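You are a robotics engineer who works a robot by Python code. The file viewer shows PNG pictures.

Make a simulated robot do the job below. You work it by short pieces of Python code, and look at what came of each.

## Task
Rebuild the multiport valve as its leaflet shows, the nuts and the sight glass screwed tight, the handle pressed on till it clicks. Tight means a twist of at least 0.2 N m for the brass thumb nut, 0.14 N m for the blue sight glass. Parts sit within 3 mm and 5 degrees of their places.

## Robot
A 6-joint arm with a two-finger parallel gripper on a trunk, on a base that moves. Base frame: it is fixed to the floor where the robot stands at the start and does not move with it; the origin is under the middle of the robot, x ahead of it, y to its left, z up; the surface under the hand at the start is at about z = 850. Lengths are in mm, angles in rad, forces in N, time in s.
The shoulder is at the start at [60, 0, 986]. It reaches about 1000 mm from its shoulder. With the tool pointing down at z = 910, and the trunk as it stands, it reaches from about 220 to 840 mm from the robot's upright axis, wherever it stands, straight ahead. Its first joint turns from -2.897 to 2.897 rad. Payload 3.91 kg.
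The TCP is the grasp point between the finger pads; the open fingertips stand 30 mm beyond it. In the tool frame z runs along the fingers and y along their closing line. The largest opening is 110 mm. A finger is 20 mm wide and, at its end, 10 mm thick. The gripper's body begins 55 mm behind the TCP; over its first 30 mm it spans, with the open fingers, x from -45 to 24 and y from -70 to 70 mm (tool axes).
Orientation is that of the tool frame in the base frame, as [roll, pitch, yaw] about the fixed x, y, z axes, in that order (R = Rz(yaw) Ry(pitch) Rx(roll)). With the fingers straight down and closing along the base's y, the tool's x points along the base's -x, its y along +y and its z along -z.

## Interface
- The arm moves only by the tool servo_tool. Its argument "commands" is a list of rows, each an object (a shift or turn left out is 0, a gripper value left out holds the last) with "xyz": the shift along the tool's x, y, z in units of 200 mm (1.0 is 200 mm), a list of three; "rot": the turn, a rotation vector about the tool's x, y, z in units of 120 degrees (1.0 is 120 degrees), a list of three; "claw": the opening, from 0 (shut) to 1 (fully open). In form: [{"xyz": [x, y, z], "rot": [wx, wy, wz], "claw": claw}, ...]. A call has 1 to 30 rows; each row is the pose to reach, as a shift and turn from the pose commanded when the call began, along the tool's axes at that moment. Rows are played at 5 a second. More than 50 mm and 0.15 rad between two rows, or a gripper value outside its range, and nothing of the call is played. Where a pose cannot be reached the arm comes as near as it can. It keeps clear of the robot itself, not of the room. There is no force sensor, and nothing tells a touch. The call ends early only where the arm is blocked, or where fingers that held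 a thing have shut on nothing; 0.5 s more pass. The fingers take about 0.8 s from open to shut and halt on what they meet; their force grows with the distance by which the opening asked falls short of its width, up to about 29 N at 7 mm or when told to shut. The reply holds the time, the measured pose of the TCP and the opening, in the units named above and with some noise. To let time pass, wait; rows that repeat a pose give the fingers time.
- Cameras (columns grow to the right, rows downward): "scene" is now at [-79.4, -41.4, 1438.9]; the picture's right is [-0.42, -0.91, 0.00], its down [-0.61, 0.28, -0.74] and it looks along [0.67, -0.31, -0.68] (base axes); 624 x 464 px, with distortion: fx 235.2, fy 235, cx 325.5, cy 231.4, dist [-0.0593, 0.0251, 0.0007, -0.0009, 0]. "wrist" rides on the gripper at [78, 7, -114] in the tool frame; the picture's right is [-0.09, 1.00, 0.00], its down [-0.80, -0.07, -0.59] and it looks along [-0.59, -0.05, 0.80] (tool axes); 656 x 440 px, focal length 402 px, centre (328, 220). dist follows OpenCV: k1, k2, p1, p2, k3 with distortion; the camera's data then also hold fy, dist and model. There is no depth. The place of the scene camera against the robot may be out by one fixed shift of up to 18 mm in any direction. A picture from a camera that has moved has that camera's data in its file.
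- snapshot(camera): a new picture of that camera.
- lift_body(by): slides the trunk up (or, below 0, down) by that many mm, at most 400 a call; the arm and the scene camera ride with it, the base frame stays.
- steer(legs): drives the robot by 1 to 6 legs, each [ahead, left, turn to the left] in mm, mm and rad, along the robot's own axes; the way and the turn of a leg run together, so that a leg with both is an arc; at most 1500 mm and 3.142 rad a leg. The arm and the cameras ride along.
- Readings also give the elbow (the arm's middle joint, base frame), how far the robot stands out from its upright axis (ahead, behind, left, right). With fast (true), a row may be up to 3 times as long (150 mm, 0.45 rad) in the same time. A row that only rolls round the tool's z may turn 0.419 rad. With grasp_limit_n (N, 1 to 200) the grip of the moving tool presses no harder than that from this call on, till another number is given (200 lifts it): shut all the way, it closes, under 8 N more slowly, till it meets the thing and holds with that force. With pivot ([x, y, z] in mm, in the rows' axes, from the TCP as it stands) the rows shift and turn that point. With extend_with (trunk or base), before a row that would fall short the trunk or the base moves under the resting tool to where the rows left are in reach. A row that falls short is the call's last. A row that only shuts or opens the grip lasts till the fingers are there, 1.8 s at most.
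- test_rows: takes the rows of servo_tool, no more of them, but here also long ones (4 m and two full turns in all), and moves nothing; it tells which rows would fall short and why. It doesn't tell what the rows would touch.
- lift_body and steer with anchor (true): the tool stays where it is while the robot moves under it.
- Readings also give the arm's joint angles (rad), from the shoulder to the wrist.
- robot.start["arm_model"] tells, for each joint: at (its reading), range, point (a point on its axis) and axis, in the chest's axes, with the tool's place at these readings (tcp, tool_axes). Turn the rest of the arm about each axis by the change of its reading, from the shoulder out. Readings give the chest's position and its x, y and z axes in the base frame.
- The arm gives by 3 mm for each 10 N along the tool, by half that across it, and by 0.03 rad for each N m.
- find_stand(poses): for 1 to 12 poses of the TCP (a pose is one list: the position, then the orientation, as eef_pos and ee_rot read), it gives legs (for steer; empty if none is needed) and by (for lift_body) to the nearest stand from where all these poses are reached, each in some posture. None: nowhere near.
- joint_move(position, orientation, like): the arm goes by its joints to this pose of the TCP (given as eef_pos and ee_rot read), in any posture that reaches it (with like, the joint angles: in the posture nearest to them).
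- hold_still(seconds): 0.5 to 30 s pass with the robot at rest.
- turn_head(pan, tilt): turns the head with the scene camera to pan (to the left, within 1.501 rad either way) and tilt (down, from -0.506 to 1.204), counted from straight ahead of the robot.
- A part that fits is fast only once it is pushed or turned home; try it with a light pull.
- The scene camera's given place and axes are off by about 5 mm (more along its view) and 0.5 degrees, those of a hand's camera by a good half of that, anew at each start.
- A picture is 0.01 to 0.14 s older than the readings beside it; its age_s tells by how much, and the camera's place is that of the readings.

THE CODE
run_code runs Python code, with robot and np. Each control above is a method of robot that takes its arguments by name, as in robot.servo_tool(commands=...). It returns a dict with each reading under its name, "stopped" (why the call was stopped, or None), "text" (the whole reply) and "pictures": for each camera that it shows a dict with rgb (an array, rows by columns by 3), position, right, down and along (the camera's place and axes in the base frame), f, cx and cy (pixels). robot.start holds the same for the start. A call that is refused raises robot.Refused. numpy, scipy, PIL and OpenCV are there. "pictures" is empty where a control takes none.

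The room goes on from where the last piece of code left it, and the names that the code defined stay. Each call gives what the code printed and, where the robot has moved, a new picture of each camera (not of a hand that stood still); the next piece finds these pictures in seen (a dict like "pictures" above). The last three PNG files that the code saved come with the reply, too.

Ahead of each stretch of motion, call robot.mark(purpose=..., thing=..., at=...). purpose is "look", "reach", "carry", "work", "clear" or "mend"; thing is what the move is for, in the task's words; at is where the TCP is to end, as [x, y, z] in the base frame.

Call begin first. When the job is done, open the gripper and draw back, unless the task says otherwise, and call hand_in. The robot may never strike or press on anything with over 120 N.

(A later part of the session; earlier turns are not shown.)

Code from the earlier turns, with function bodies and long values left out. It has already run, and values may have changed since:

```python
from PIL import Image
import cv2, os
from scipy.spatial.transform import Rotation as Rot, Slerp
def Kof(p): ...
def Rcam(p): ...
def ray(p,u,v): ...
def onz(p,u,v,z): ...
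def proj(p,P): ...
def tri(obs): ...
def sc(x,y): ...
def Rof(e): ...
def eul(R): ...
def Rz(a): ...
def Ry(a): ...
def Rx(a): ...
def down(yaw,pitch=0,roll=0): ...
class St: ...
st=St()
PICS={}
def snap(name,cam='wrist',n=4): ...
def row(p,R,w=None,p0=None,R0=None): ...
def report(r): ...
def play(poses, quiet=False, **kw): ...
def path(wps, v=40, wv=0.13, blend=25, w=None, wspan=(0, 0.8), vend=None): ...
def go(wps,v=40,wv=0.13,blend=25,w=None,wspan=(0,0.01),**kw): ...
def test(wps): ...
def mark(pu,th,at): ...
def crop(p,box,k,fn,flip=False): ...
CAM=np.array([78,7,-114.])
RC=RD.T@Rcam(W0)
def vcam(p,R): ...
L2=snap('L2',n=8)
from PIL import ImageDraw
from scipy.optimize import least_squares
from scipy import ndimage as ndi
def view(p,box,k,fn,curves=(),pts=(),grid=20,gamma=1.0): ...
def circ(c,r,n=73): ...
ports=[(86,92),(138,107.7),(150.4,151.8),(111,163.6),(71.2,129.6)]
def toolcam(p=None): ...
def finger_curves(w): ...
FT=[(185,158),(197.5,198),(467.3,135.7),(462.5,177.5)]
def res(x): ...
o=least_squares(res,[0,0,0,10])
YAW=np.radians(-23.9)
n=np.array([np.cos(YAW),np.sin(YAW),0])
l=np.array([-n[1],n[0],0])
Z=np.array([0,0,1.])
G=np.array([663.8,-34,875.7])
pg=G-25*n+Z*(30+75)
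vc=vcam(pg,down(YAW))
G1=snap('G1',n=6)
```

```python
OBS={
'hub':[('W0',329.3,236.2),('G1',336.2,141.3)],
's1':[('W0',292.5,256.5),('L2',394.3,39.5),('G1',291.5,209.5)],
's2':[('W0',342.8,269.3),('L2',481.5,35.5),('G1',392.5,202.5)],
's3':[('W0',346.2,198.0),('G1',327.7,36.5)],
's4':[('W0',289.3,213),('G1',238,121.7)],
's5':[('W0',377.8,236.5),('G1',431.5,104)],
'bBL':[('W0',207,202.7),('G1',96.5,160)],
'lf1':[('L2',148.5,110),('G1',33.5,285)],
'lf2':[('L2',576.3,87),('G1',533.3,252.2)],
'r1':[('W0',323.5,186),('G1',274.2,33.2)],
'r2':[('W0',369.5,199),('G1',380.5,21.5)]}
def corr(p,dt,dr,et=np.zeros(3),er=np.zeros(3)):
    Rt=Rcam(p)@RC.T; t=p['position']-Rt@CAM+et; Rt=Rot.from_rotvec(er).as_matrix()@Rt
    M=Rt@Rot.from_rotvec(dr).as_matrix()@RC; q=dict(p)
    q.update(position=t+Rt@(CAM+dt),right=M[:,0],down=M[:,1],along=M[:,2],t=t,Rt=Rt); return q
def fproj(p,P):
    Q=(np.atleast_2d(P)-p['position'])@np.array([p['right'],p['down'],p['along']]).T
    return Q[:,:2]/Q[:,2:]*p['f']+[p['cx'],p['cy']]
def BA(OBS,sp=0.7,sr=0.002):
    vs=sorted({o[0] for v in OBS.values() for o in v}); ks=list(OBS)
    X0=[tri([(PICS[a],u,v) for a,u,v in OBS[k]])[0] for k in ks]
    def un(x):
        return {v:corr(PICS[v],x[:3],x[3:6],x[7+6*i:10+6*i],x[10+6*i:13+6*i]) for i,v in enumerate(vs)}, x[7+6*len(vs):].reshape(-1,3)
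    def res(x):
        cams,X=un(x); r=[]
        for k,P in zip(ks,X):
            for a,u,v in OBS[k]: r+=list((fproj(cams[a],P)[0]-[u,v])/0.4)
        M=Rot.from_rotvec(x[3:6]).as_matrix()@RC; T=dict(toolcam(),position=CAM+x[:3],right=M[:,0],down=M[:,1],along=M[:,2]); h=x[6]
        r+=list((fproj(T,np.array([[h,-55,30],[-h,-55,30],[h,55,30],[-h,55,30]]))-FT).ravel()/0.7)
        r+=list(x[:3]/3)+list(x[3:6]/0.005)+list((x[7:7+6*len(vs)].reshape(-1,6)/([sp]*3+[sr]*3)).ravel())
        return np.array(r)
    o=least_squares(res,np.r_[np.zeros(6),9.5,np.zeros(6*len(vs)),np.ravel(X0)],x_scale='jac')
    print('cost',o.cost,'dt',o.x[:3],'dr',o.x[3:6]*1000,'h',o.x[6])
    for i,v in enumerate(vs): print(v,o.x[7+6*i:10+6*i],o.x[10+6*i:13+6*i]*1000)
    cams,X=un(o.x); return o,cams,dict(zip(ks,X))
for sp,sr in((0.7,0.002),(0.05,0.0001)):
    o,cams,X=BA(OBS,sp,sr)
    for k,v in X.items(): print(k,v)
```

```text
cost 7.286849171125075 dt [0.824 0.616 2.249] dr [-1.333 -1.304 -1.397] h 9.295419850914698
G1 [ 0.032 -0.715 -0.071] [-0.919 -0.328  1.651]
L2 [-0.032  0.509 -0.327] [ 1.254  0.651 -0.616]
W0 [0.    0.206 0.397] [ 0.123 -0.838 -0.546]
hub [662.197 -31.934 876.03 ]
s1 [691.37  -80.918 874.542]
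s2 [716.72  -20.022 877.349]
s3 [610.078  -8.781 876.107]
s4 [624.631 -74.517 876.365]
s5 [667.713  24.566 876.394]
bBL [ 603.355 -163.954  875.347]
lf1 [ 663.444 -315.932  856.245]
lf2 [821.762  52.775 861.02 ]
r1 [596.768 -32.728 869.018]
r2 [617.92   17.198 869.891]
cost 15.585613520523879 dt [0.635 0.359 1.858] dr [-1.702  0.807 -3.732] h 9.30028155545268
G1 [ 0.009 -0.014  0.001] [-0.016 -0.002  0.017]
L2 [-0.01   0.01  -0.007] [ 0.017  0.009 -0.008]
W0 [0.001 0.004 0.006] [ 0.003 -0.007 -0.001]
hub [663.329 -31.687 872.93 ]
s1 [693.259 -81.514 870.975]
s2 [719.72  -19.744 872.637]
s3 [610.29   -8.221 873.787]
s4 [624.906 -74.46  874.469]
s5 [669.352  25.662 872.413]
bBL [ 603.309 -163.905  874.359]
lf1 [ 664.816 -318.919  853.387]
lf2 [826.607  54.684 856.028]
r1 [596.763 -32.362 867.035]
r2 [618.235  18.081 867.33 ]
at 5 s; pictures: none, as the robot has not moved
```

```python
DT=np.array([0.7,0.6,2.1]); DR=np.array([-1.3,0,-1.8])*1e-3
def cam(name): 
    p=PICS[name]; e=p.get('e',np.zeros(6)); return corr(p,DT,DR,e[:3],e[3:]) if 'dist' not in p else p
def tcam(p=None):
    M=Rot.from_rotvec(DR).as_matrix()@RC; q=dict(toolcam(p),position=CAM+DT,right=M[:,0],down=M[:,1],along=M[:,2])
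    if p is not None: q['w']=p['w']
    return q
def gmask(w,grow=3):
    m=np.zeros((440,656),np.uint8); T=tcam()
    cv2.fillPoly(m,[np.array([[0,340],[15,310],[38,284],[328,274],[612,254],[650,275],[656,310],[656,440],[0,440]],np.int32)],1)
    for sg in(-1,1):
        for (z0,z1,t0,t1) in [(30,0,10,10.5),(4,-60,17,22)]:
            P=[[x,sg*(w/2+y),z] for x in(-10,10) for z,t in((z0,t0),(z1,t1)) for y in(0,t)]
            cv2.fillConvexPoly(m,cv2.convexHull(fproj(T,np.array(P,float)).round().astype(np.int32)),1)
    return ndi.binary_dilation(m,iterations=grow)
def E_circ(c,r,vis='all',out=1,N=72,a0=0,a1=2*np.pi,R=np.eye(3),f=None):
    a=a0+(np.arange(N)+.5)/N*(a1-a0); U=np.c_[np.cos(a),np.sin(a),0*a]@R.T
    return dict(P=np.array(c)+r*U,T=np.c_[-np.sin(a),np.cos(a),0*a]@R.T,N=U*out,vis=vis,f=f)
def E_line(a,b,nrm=(0,0,1),vis='all',N=10,f=None):
    a=np.array(a,float);b=np.array(b,float); t=((np.arange(N)+.5)/N)[:,None]
    return dict(P=a+(b-a)*t,T=np.tile((b-a)/np.linalg.norm(b-a),(N,1)),N=np.tile(np.array(nrm,float),(N,1)),vis=vis,f=f)
def selE(es,c):
    S=[]
    for e in es:
        d=c['position']-e['P']; d/=np.linalg.norm(d,axis=1)[:,None]; k=(d*e['N']).sum(1)
        s_={'all':k>-9,'back':k<0.0,'front':k>0.0,'front2':k>0.25}[e['vis']]
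        if e['f'] is not None: s_=s_&e['f'](e['P'],c)
        S.append(s_)
    return np.concatenate(S)
def search(c,es,Rg,feat=None,thr=6):
    P=np.vstack([e['P'] for e in es]);T=np.vstack([e['T'] for e in es]); sel=selE(es,c)
    uv=fproj(c,P); t=fproj(c,P+T*.1)-uv; t/=np.linalg.norm(t,axis=1)[:,None]; nr=np.c_[-t[:,1],t[:,0]]
    sel&=(uv[:,0]>2)&(uv[:,0]<653)&(uv[:,1]>2)&(uv[:,1]<437)
    gm=gmask(c['w']); ii=np.clip(uv.round().astype(int),0,[655,439]); sel&=~gm[ii[:,1],ii[:,0]]
    idx=np.where(sel)[0]; img=c['rgb'].astype(float) if feat is None else feat(c['rgb'].astype(float))[...,None]
    if len(idx)==0: return idx,np.zeros((0,2)),np.zeros((0,2))
    sN=np.arange(-Rg-1,Rg+1.01,.25); prof=0
    for k in(-1,0,1):
        Q=uv[idx,None]+nr[idx,None]*sN[None,:,None]+k*t[idx,None]
        prof=prof+np.stack([ndi.map_coordinates(img[...,j],[Q[...,1],Q[...,0]],order=1,mode='nearest') for j in range(img.shape[2])],-1)/3
    g=np.sqrt((ndi.gaussian_filter1d(prof,2.2,axis=1,order=1,mode='nearest')**2).mean(-1))*4
    j=g[:,4:-4].argmax(1)+4; ar=np.arange(len(idx)); a,b,cc=g[ar,j-1],g[ar,j],g[ar,j+1]
    ok=(b>thr)&(b>=a)&(b>=cc); off=sN[j]+.25*np.clip((a-cc)/(2*(a-2*b+cc)-1e-9),-1,1)
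    return idx[ok],(uv[idx]+nr[idx]*off[:,None])[ok],nr[idx][ok]
def efit(model,x0,views,sig=None,Rgs=(5,3,1.5),free=True,feat=None,thr=6,sp=0.6,sr=0.0015,verbose=True,store=False):
    x0=np.array(x0,float); nx=len(x0); sig=np.full(nx,50.) if sig is None else np.array(sig,float)
    fr=[isinstance(v,str) and (free is True or (free and v in free)) for v in views]
    def cams(x): return [(corr(PICS[v],DT,DR,x[nx+6*i:nx+6*i+3],x[nx+6*i+3:nx+6*i+6]) if fr[i] else (cam(v) if isinstance(v,str) else v)) for i,v in enumerate(views)]
    x=np.r_[x0,np.concatenate([PICS[v].get('e',np.zeros(6)) if fr[i] else np.zeros(6) for i,v in enumerate(views)])]
    for Rg in Rgs:
        es=model(x[:nx]); M=[search(c,es,Rg,feat,thr) for c in cams(x)]
        def raw(x):
            P=np.vstack([e['P'] for e in model(x[:nx])])
            return [((fproj(c,P[i])-uv)*nr).sum(1) for c,(i,uv,nr) in zip(cams(x),M)]
        k=max(0.5,Rg/3)
        def res(x):
            r=np.concatenate(raw(x)); r=np.sign(r)*k*np.sqrt(np.log1p((r/k)**2))/0.6
            return np.r_[r,(x[:nx]-x0)/sig,(x[nx:].reshape(-1,6)/([sp]*3+[sr]*3)).ravel()]
        o=least_squares(res,x,x_scale='jac',max_nfev=40); x=o.x
    sd=np.sqrt(np.diag(np.linalg.inv(o.jac.T@o.jac)))
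    if verbose:
        print('x ',x[:nx]); print('sd',sd[:nx])
        for i,(v,r) in enumerate(zip(views,raw(x))): print(' ',v if isinstance(v,str) else i,len(r),'med',np.median(abs(r)).round(2) if len(r) else None,x[nx+6*i:nx+6*i+3].round(2),(x[nx+6*i+3:nx+6*i+6]*1e3).round(1))
    if store:
        for i,v in enumerate(views):
            if fr[i]: PICS[v]['e']=x[nx+6*i:nx+6*i+6].copy()
    return x[:nx],cams(x)
def show(c,es,box,k,fn,gamma=1,curves=()):
    view(c,box,k,fn,curves,gamma=gamma); im=Image.open(fn); d=ImageDraw.Draw(im)
    uv=fproj(c,np.vstack([e['P'] for e in es])[selE(es,c)])
    for u,v in uv:
        x=(u+.5-box[0])*k;y=(v+.5-box[1])*k; d.ellipse([x-1,y-1,x+1,y+1],fill='red')
    im.save(fn)
def U(a): return np.array([np.cos(a),np.sin(a),0])
def gasket(x,R=np.eye(3)):
    c=x[:3]; a=np.radians(x[3]); ro,ri,hw,th=x[4:8]; b=c-R@Z*th
    es=[E_circ(c,ro,'back',R=R),E_circ(b,ro,'front',R=R),E_circ(c,ri,'back',-1,R=R),E_circ(b,ri,'front',-1,R=R)]
    for k in range(5):
        u=R@U(a+np.pi+k*2*np.pi/5); v=np.cross(R@Z,u)
        for sg in(-1,1):
            es+=[E_line(c+u*13+v*sg*hw,c+u*51+v*sg*hw,v*sg,'back'),E_line(b+u*13+v*sg*hw,b+u*51+v*sg*hw,v*sg,'front')]
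    return es
dark=lambda a: np.clip(a[...,0],48,255)
xg,cs=efit(gasket,[662.5,-32,875,-23.9,61,54,2.6,4],['W0','L2','G1'],feat=dark)
show(cs[2],gasket(xg),(200,0,480,250),4,'a.png',.7)
```

```text
x  [662.452 -31.895 875.506 -23.766  60.6    53.614   2.934   5.787]
sd [0.762 0.402 1.141 0.087 0.24  0.214 0.048 0.201]
  W0 216 med 0.11 [-0.25 -0.    0.22] [-0.1 -0.8 -0.2]
  L2 76 med 0.14 [ 0.29  0.56 -0.37] [ 0.5 -0.2 -0.2]
  G1 215 med 0.13 [-0.04 -0.56  0.15] [-1.4 -0.6  0.4]
at 5 s; pictures: a.png
```

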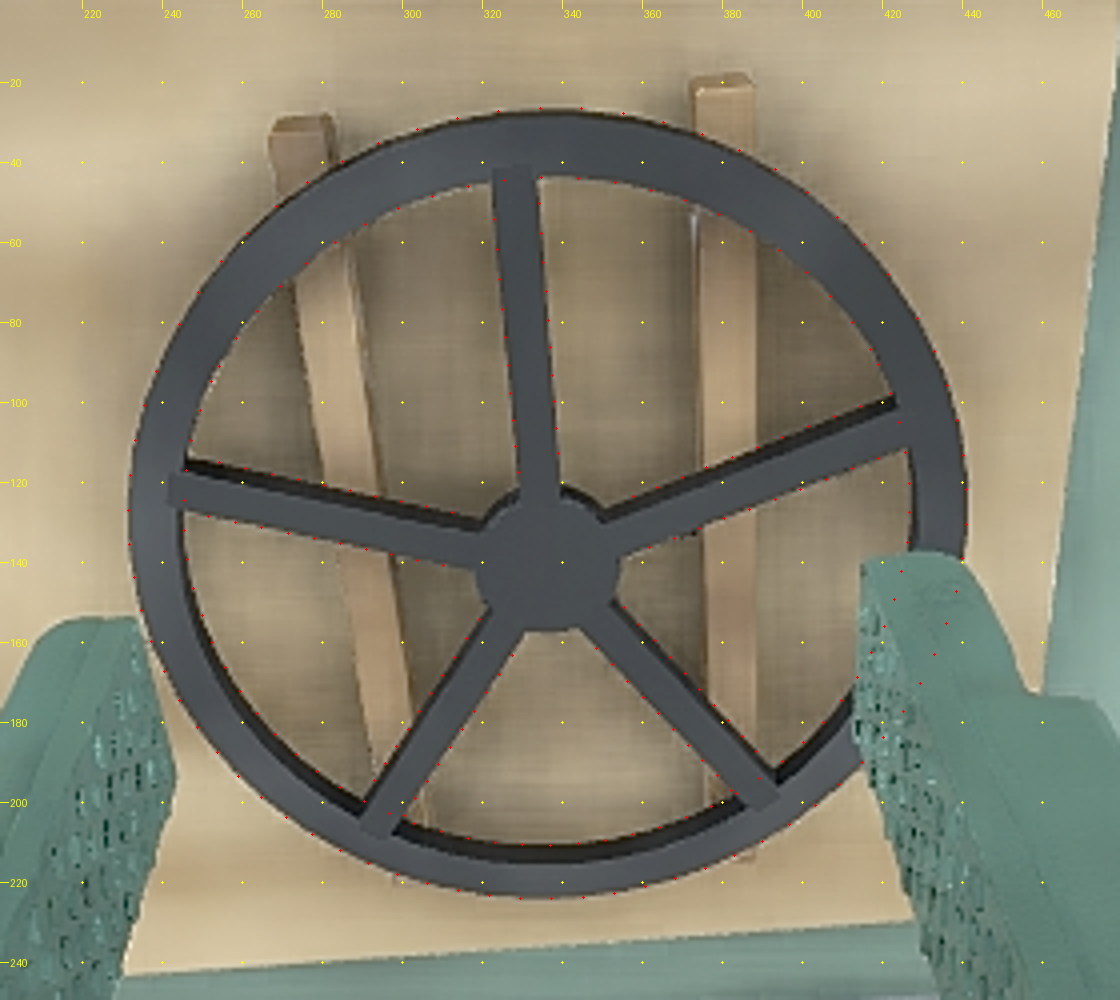

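```python
def fitcirc(P):
    P=np.array(P)[:,:2]; A=np.c_[2*P,np.ones(len(P))]; s_=np.linalg.lstsq(A,(P**2).sum(1),rcond=None)[0]; r=np.sqrt(s_[2]+s_[0]**2+s_[1]**2)
    return s_[:2].round(2),round(r,2),np.abs(np.linalg.norm(P-s_[:2],axis=1)-r).max().round(2)
cW,cL=cam('W0'),cam('L2')
rimW=np.array([(310,228),(100,295),(560,298),(790,470),(930,680),(100,805),(300,975),(480,1068)])/5-.5
rimL=np.array([(0,170),(200,225),(400,244),(600,222),(800,125),(890,40)])/6-.5
for z in (940,945,950,955,960):
    print(z,fitcirc([onz(cW,u,v,z) for u,v in rimW]),fitcirc([onz(cL,u,v,z) for u,v in rimL]))
for z in (905,910,915,920,925): print(z,np.mean([onz(cW,u,v,z) for u,v in ports],0))
a=onz(cW,235.5,53,875);b=onz(cW,207,202.7,875); print(a,b,np.linalg.norm(a-b),(a+b)/2-l*np.linalg.norm(a-b)/2)
view(cW,(40,60,190,200),8,'a.png',grid=10,gamma=1.5)
```

```text
940 (array([ 493.94, -211.12]), np.float64(74.32), np.float64(2.06)) (array([ 488.48, -211.22]), np.float64(81.71), np.float64(0.14))
945 (array([ 491.83, -207.8 ]), np.float64(73.1), np.float64(2.03)) (array([ 488.84, -207.78]), np.float64(79.89), np.float64(0.14))
950 (array([ 489.72, -204.49]), np.float64(71.89), np.float64(1.99)) (array([ 489.2 , -204.34]), np.float64(78.08), np.float64(0.14))
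955 (array([ 487.62, -201.17]), np.float64(70.67), np.float64(1.96)) (array([ 489.56, -200.9 ]), np.float64(76.26), np.float64(0.13))
960 (array([ 485.51, -197.85]), np.float64(69.45), np.float64(1.93)) (array([ 489.92, -197.45]), np.float64(74.45), np.float64(0.13))
905 [ 498.099 -215.944  905.   ]
910 [ 496.148 -212.897  910.   ]
915 [ 494.197 -209.85   915.   ]
920 [ 492.246 -206.803  920.   ]
925 [ 490.296 -203.757  925.   ]
[449.441 -96.793 875.   ] [ 602.506 -163.708  875.   ] 167.05304439505963 [ 492.133 -206.615  875.   ]
at 5 s; pictures: a.png
```

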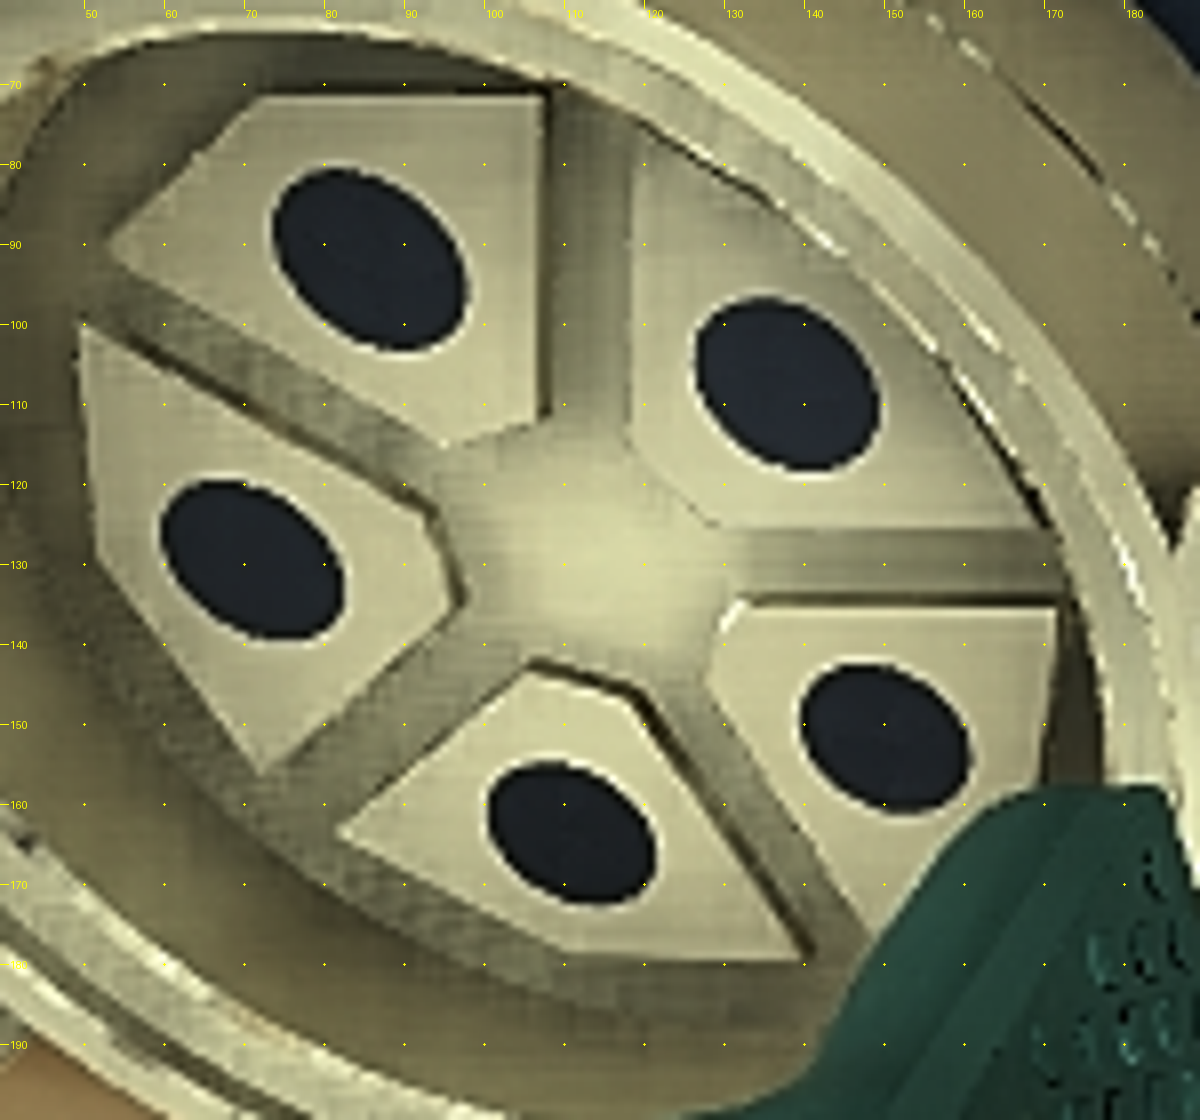

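```python
B=np.array([491.5,-206,0])
cur=[circ(B+Z*947,77),circ(B+Z*947,72),circ(B+Z*943,63),circ(B+Z*917,63)]
view(cW,(0,0,260,230),5,'a.png',cur)
view(cL,(0,0,240,130),5,'b.png',cur)
```

```text
at 5 s; pictures: a.png, b.png
```

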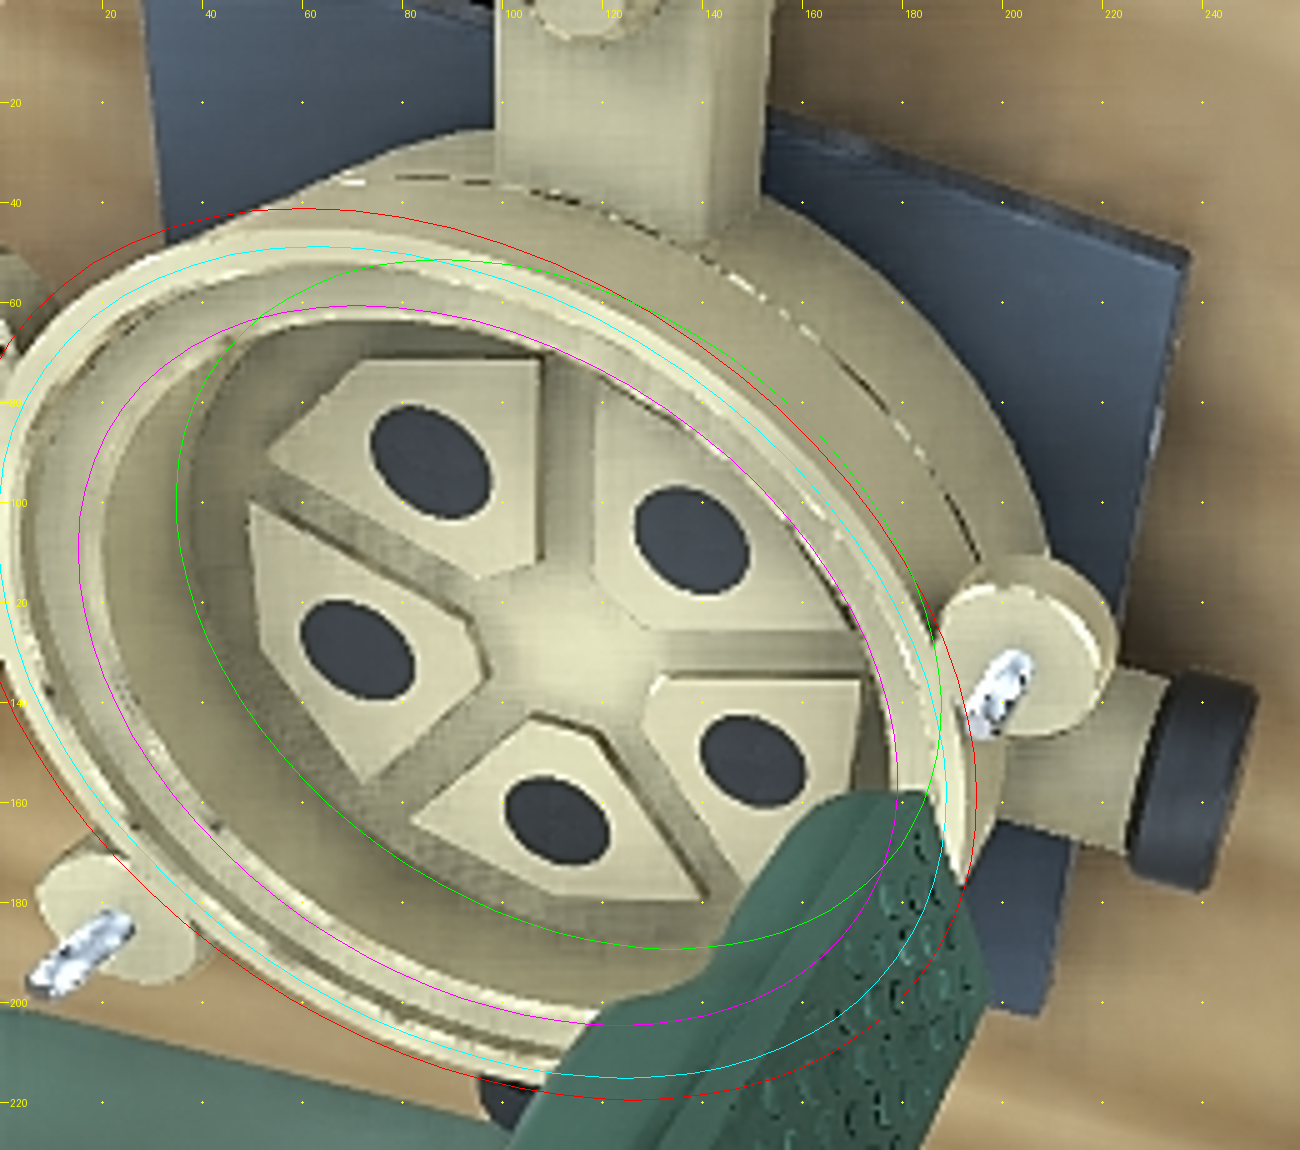

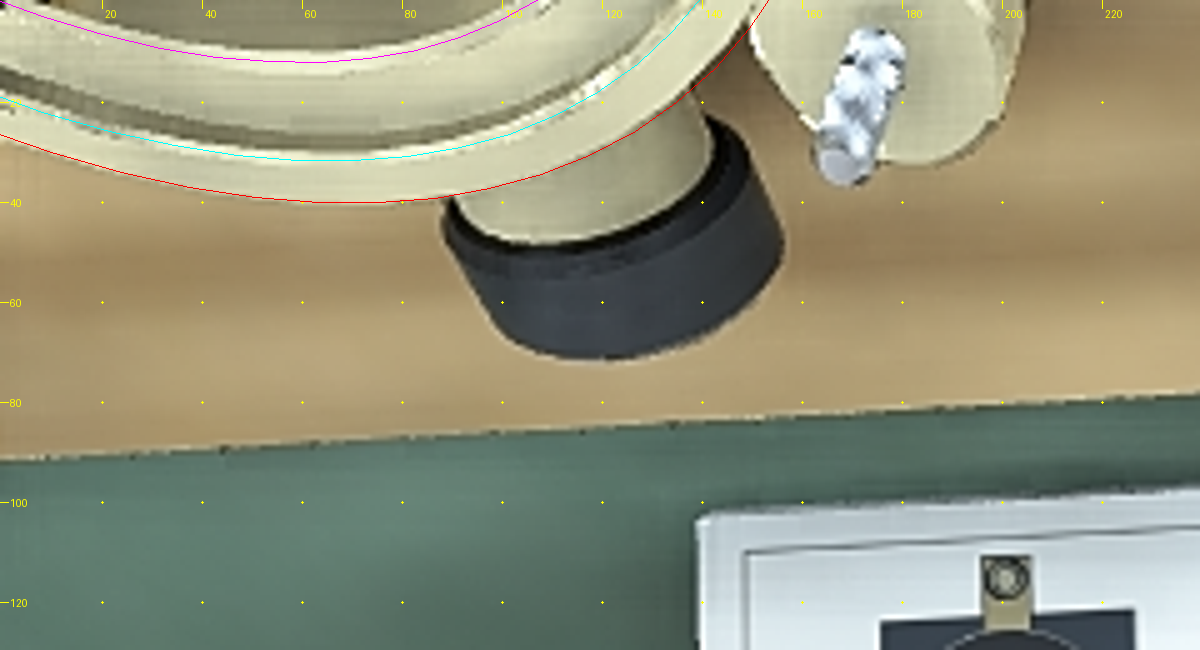

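```python
def inbore(cc,zr,ri):
    def f(P,c):
        o=c['position']; t=(zr-P[:,2])/(o[2]-P[:,2]); Q=P+(o-P)*t[:,None]
        return np.linalg.norm(Q[:,:2]-cc[:2],axis=1)<ri-1.5
    return f
def body(x):
    c=np.array([x[0],x[1],0]); a=np.radians(x[2]); zr,ro,zl,ri,zi,rp,pr,zf=x[3:11]; f=inbore(c,zl,ri)
    es=[E_circ(c+Z*zr,ro,'back',N=120),E_circ(c+Z*zl,ri,'all',N=120),E_circ(c+Z*zf,ri,'all',f=f)]
    for k in range(5): es.append(E_circ(c+Z*zi+rp*U(a+k*2*np.pi/5),pr,N=24,f=f))
    return es
xb,cs=efit(body,[493.5,-210,-23.9,941,76,938,62,914,35.5,10,911],['W0','L2'],thr=3)
show(cs[0],body(xb),(0,0,260,230),5,'a.png');show(cs[1],body(xb),(0,0,240,130),5,'b.png')
```

```text
x  [ 492.795 -207.389  -23.707  946.142   75.354  939.759   61.342  920.543   34.734    9.258  916.4  ]
sd [0.69  1.655 0.147 2.364 0.593 2.419 0.462 2.558 0.274 0.087 2.585]
  W0 262 med 0.08 [ 0.06 -0.32  0.3 ] [-0.6 -1.6 -0. ]
  L2 38 med 0.12 [-0.06  0.32 -0.3 ] [ 0.6 -0.1 -0.3]
at 5 s; pictures: a.png, b.png
```

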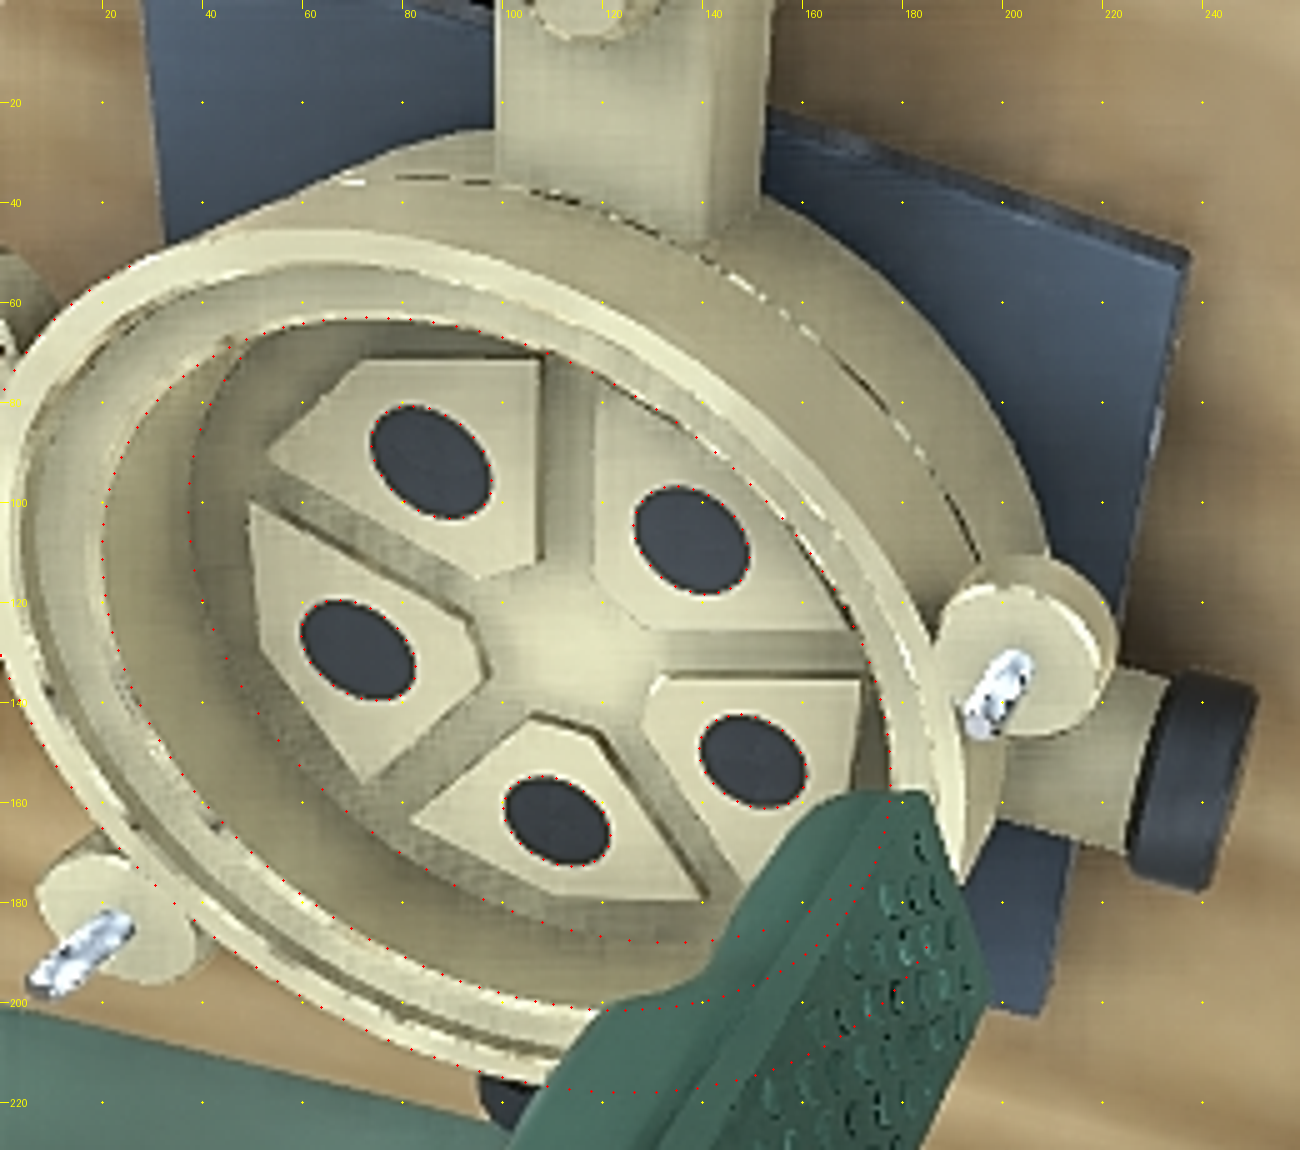

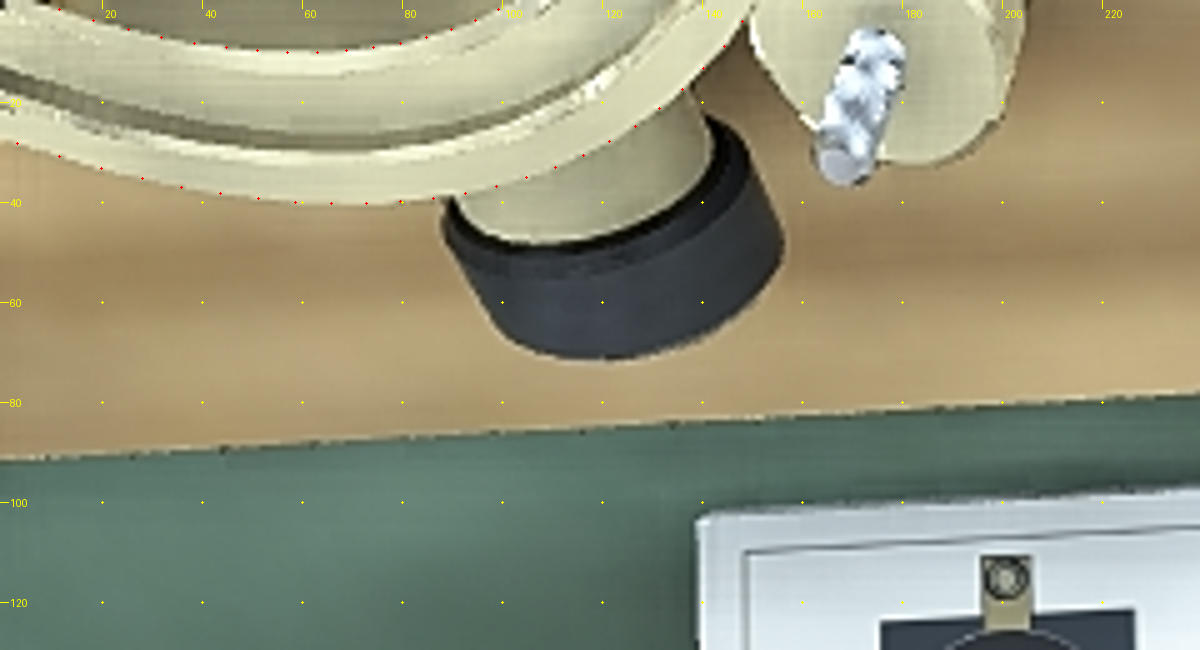

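```python
YAW=np.radians(-23.75); n=U(YAW); l=U(YAW+np.pi/2)
xg,cs=efit(gasket,xg,['W0','L2','G1'],feat=dark,store=True,verbose=False)
off=cs[2]['t']-st.p; print(off)
G=xg[:3]; tg=G-25*n+Z*(30-4.7)
r=go([(tg-off+Z*25,down(YAW),25),(tg-off,None,12)],w=18,blend=10)
G2=snap('G2',n=6)
xg2,cs=efit(gasket,xg,['W0','L2','G1','G2'],feat=dark)
print('gasket top in tool',cs[3]['Rt'].T@(xg2[:3]-cs[3]['t']))
show(cs[3],gasket(xg2),(160,0,500,290),4,'a.png',.7)
```

```text
[-1.962 -1.705 -0.966]
t 6.7 pos [640.6, -18.3, 901.2] err [-0.9  1.8 -0.6] rerr [ 0.004  0.002 -0.005] w 17.8 q [-0.079, 0.817, 0.0, 1.229, 0.003, 1.098, 0.496] 
x  [662.768 -31.906 875.586 -23.79   60.612  53.622   2.93    5.761]
sd [0.542 0.342 0.772 0.074 0.189 0.168 0.044 0.171]
  W0 216 med 0.11 [-0.08 -0.    0.3 ] [-0.1 -1.1 -0.3]
  L2 76 med 0.14 [ 0.48  0.54 -0.25] [ 0.5 -0.6 -0.3]
  G1 215 med 0.13 [ 0.24 -0.56  0.27] [-1.4 -0.8  0.2]
  G2 93 med 0.22 [-0.64  0.02 -0.32] [-1.2 -0.1  0.3]
gasket top in tool [-26.115  -2.251  25.914]
at 7 s; pictures: scene, wrist, a.png
```

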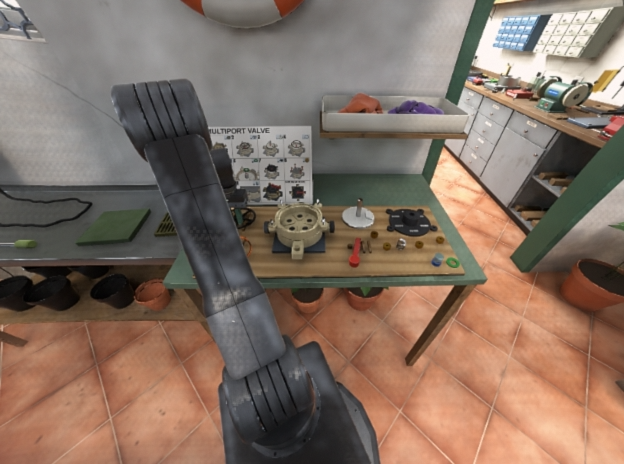

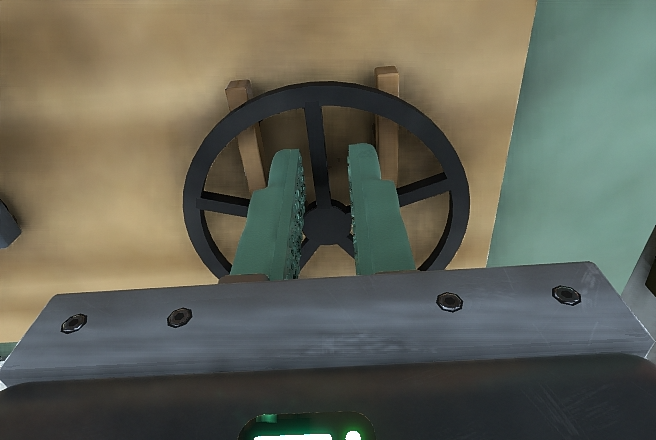

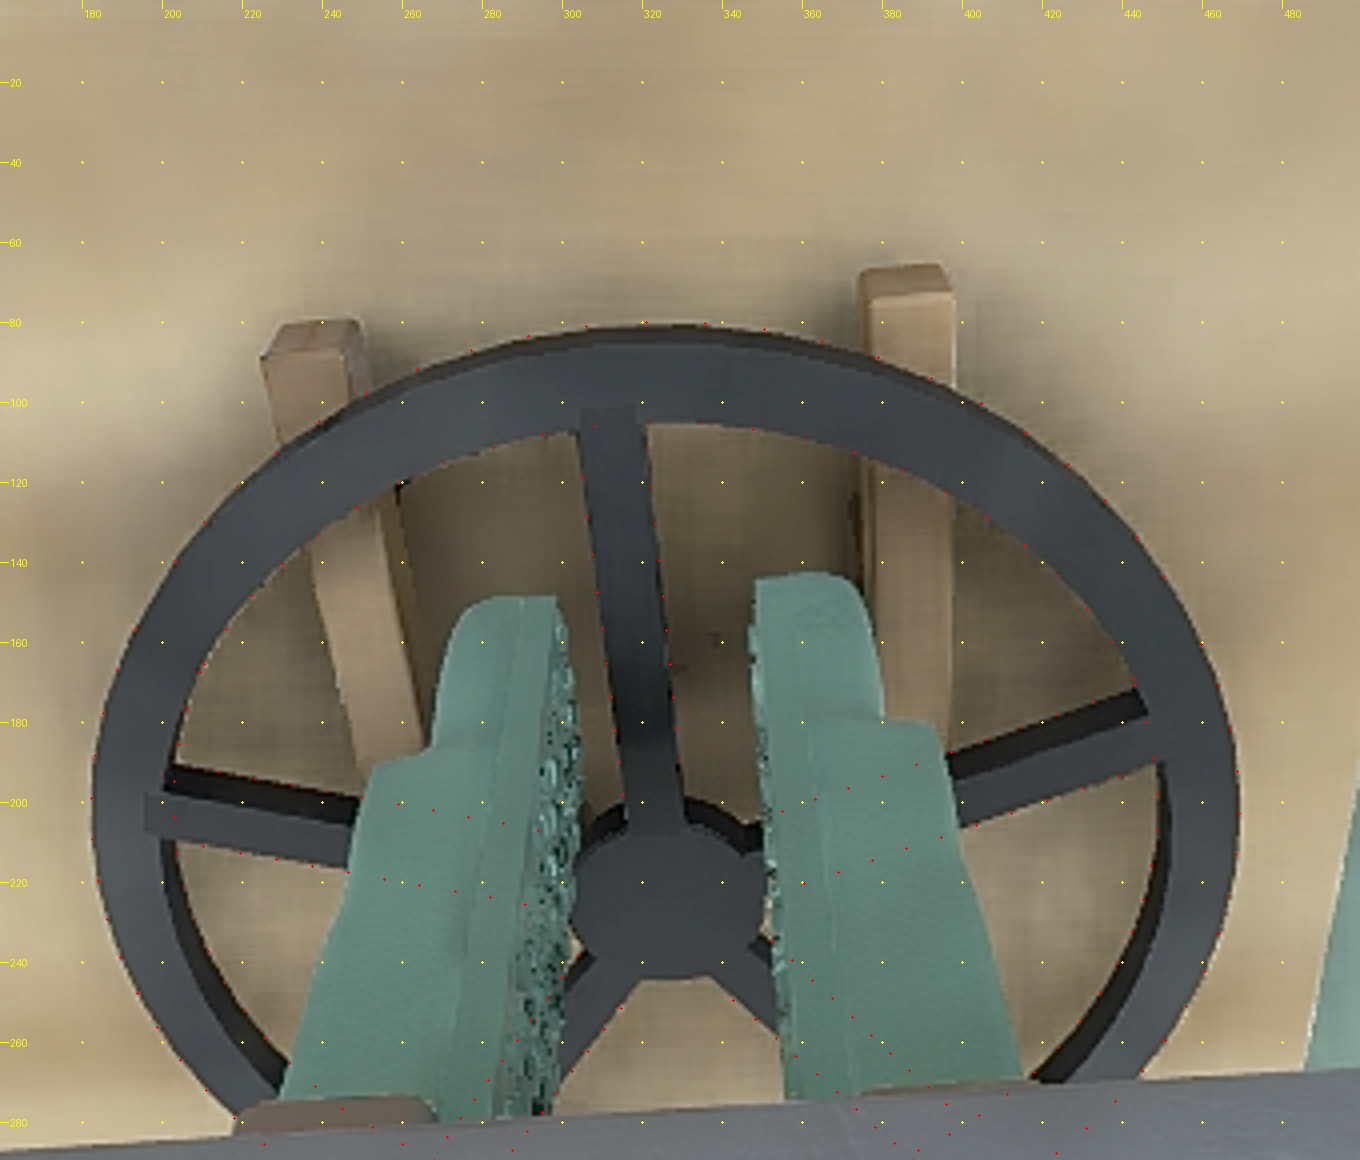

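```python
p1=st.p+st.R@np.array([-0.5,-1.8,0.9])
r=play([(p1,st.R,14),(p1,st.R,0)])
G3=snap('G3',n=6)
def poseerr(p):
    c=corr(p,DT,DR); return (c['t']-p['cp']).round(2),(Rot.from_matrix(c['Rt']@p['cR'].T).as_rotvec()*1e3).round(1)
print(poseerr(G2),poseerr(G3))
def gas6(x): return gasket(np.r_[x[:4],xg2[4:]],Rot.from_rotvec([x[4],x[5],0],degrees=True).as_matrix())
x,cs=efit(gas6,np.r_[xg2[:4],0,0],['G3'],feat=dark,free=False)
print('gasket top in tool',cs[0]['Rt'].T@(x[:3]-cs[0]['t']))
```

```text
t 7.4 pos [640.7, -20.8, 900.3] err [-0.6  1.2 -0.6] rerr [-0.001 -0.003 -0.005] w 4.9 q [-0.077, 0.815, 0.0, 1.237, 0.0, 1.086, 0.496] 
(array([-0.96,  0.83,  0.15]), array([ 3.3,  3.6, -5.1])) (array([-1.69,  0.28, -1.35]), array([-1.9, -0.7, -2.2]))
x  [662.737 -32.094 874.771 -23.72    0.158   0.308]
sd [0.061 0.056 0.097 0.097 0.14  0.21 ]
  G3 108 med 0.18 [0. 0. 0.] [0. 0. 0.]
gasket top in tool [-25.353  -0.102  24.79 ]
at 7 s; pictures: scene, wrist
```

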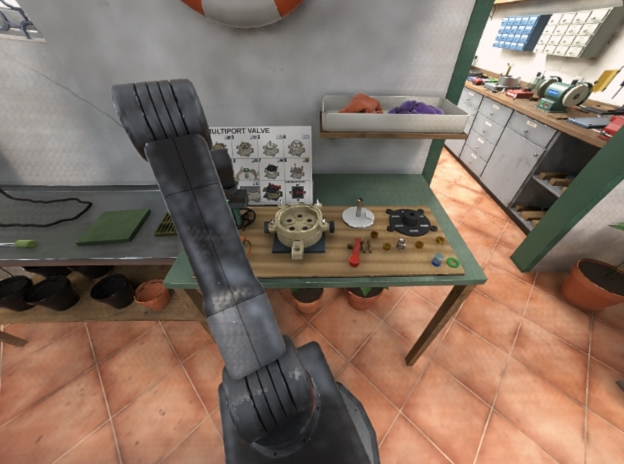

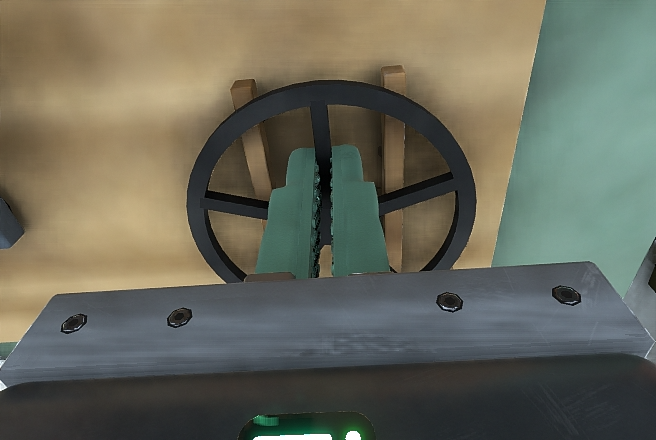

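```python
B=np.array([xb[0],xb[1],0])
hov=B-25.3*n+Z*1005
mark('carry','spider gasket',B-25.3*n+Z*950)
r=go([(st.p+Z*125,None,30),(hov+Z*25,None),(hov,None,25)],blend=35)
G4=snap('G4',n=6); S4=snap('S4','scene')
print(poseerr(G4))
c=cam('G4'); gc=c['t']+c['Rt']@[-25.35,-.1,24.8]
x,cs=efit(gas6,np.r_[gc,-23.7,0,0],['G4'],feat=dark,free=False)
print('gasket top in tool',cs[0]['Rt'].T@(x[:3]-cs[0]['t']))
show(c,body(xb),(130,0,530,290),3.5,'a.png')
```

```text
t 10.5 pos [467.6, -198.3, 1003.4] err [-2.  -1.1 -1.6] rerr [-0.    -0.002 -0.003] w 4.9 q [0.307, 0.435, 0.0, 1.543, 0.0, 1.161, 0.112] 
(array([-1.99, -0.85, -2.45]), array([-1.3, -2.9, -4.1]))
x  [ 490.796 -208.53   977.875  -24.019    0.228    0.219]
sd [0.063 0.051 0.097 0.087 0.143 0.226]
  G4 111 med 0.17 [0. 0. 0.] [0. 0. 0.]
gasket top in tool [-25.331  -0.162  24.753]
at 10 s; pictures: scene, wrist, a.png
```

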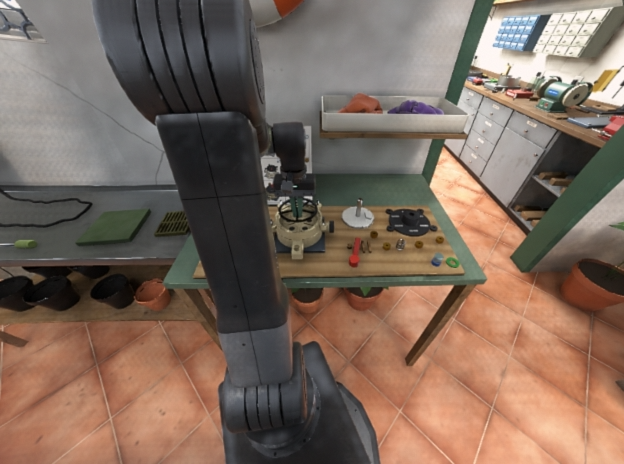

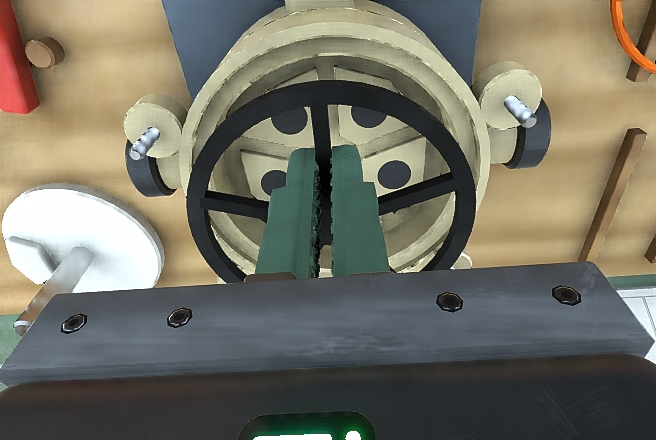

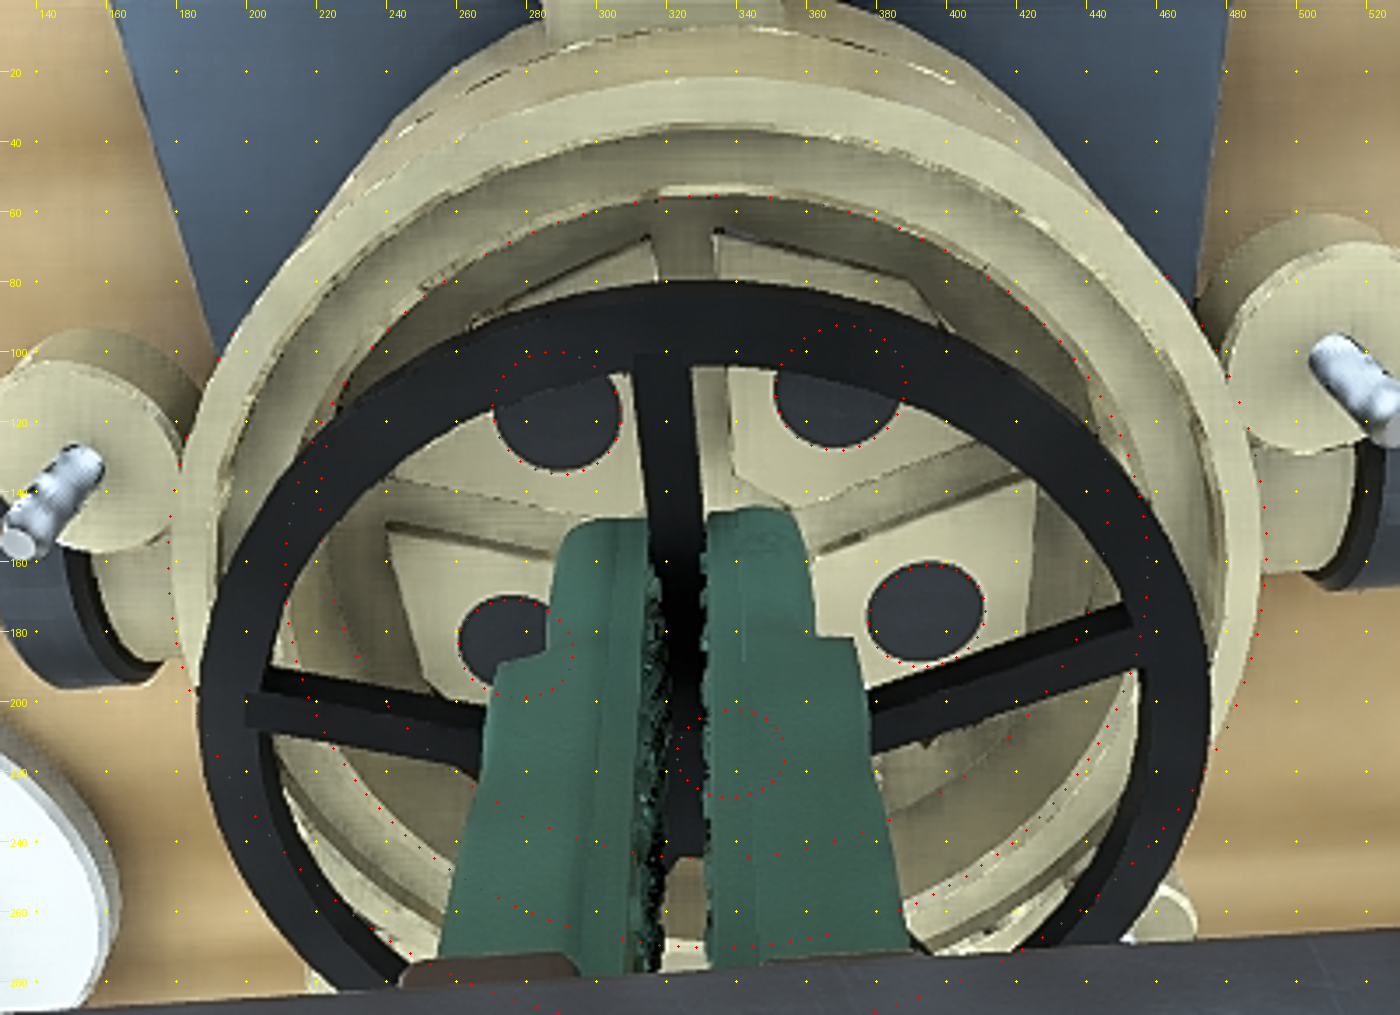

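```python
_search=search
def search(c,es,Rg,feat=None,thr=6):
    i,uv,nr=_search(c,es,Rg,feat,thr)
    if USEMASK and 'mask' in c and len(i):
        ii=np.clip(uv.round().astype(int),0,[655,439]); ok=~c['mask'][ii[:,1],ii[:,0]]; return i[ok],uv[ok],nr[ok]
    return i,uv,nr
USEMASK=True
def ptsmask(c,P,grow=3):
    m=np.zeros((440,656),bool); ii=fproj(c,np.array(P)).round().astype(int); ok=(ii[:,0]>=0)&(ii[:,0]<656)&(ii[:,1]>=0)&(ii[:,1]<440)
    m[ii[ok,1],ii[ok,0]]=True; return ndi.binary_dilation(m,iterations=grow)
def gasket_pts(c,a):
    P=[circ(c-Z*dz,r_,900) for r_ in np.arange(53.6,60.8,.5) for dz in(0,3,6)]
    for k in range(5):
        u=U(a+np.pi+k*2*np.pi/5); v=np.cross(Z,u)
        P+=[c-Z*dz+v*y+u*np.arange(0,55,.4)[:,None] for y in np.arange(-3,3.1,.5) for dz in(0,3,6)]
    return np.vstack(P)
GM=ptsmask(c,gasket_pts(x[:3],np.radians(x[3]))); PICS['G4']['mask']=GM
xb,cs=efit(body,xb,['W0','L2','G4'],thr=3,Rgs=(3,1.5,1.5),store=True)
c=cs[2]; gc=c['t']+c['Rt']@[-25.33,-.15,24.77]; print(gc,gc[:2]-xb[:2], c['t']-st.p, Rot.from_matrix(c['Rt']@st.R.T).as_rotvec()*1e3)
```

```text
x  [ 493.197 -208.099  -23.749  944.447   75.629  937.981   61.554  918.666   34.861    9.342  914.58 ]
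sd [0.461 0.629 0.106 0.958 0.29  0.965 0.229 1.027 0.137 0.051 1.058]
  W0 261 med 0.09 [ 0.03 -0.27 -0.07] [-0.1 -1.4 -0.3]
  L2 38 med 0.13 [ 0.15  0.57 -0.48] [ 1.1 -0.4 -0.3]
  G4 138 med 0.1 [-0.18 -0.3   0.55] [-0.5 -0.6  0.2]
[ 490.64  -208.821  978.426] [-2.557 -0.722] [-2.168 -1.148 -1.904] [-1.783 -3.512 -3.932]
at 10 s; pictures: none, as the robot has not moved
```

```python
def rel(c,t_des,R_des=None):
    # command that takes the measured tool pose c to the wanted one
    return st.p+(np.array(t_des)-c['t']), (st.R if R_des is None else R_des@c['Rt'].T@st.R)
B=np.array([xb[0],xb[1],0]); gt=np.array([-25.33,-.15,24.77])
Rd=down(YAW)
p,R=rel(c,B+Z*947.5-Rd@gt,Rot.from_rotvec([-.002,-.003,0]).as_matrix()@Rd)
r=go([(p,R,15)])
G5=snap('G5',n=6); G5['mask']=GM
xb,cs=efit(body,xb,['W0','L2','G4','G5'],thr=3,Rgs=(3,1.5,1.5),store=True)
c=cs[3]; gc=c['t']+c['Rt']@gt; print(gc,gc[:2]-xb[:2], c['t']-st.p, Rot.from_matrix(c['Rt']@Rd.T).as_rotvec()*1e3)
show(c,body(xb),(130,0,530,290),3.5,'a.png')
```

```text
t 11.5 pos [472.1, -196.5, 973.0] err [-0.1  0.1 -1.2] rerr [-0.002 -0.002 -0.001] w 4.9 q [0.302, 0.48, 0.0, 1.573, 0.0, 1.086, 0.106] 
x  [ 493.319 -208.101  -23.683  943.756   75.718  937.31    61.625  917.968   34.908    9.374  913.873]
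sd [0.4   0.47  0.084 0.723 0.246 0.735 0.197 0.786 0.118 0.042 0.811]
  W0 262 med 0.1 [-0.04 -0.09 -0.25] [ 0.2 -1.1  0.1]
  L2 38 med 0.16 [ 0.22  0.78 -0.66] [ 1.5 -0.5 -0.4]
  G4 138 med 0.1 [-0.16 -0.25  0.1 ] [-0.5 -0.5  0.5]
  G5 135 med 0.13 [-0.02 -0.44  0.82] [-0.7 -0.1 -0.8]
[ 494.614 -207.61   948.03 ] [1.294 0.49 ] [-0.889 -0.781 -1.452] [-0.728 -3.066  6.023]
at 12 s; pictures: scene, wrist, a.png
```

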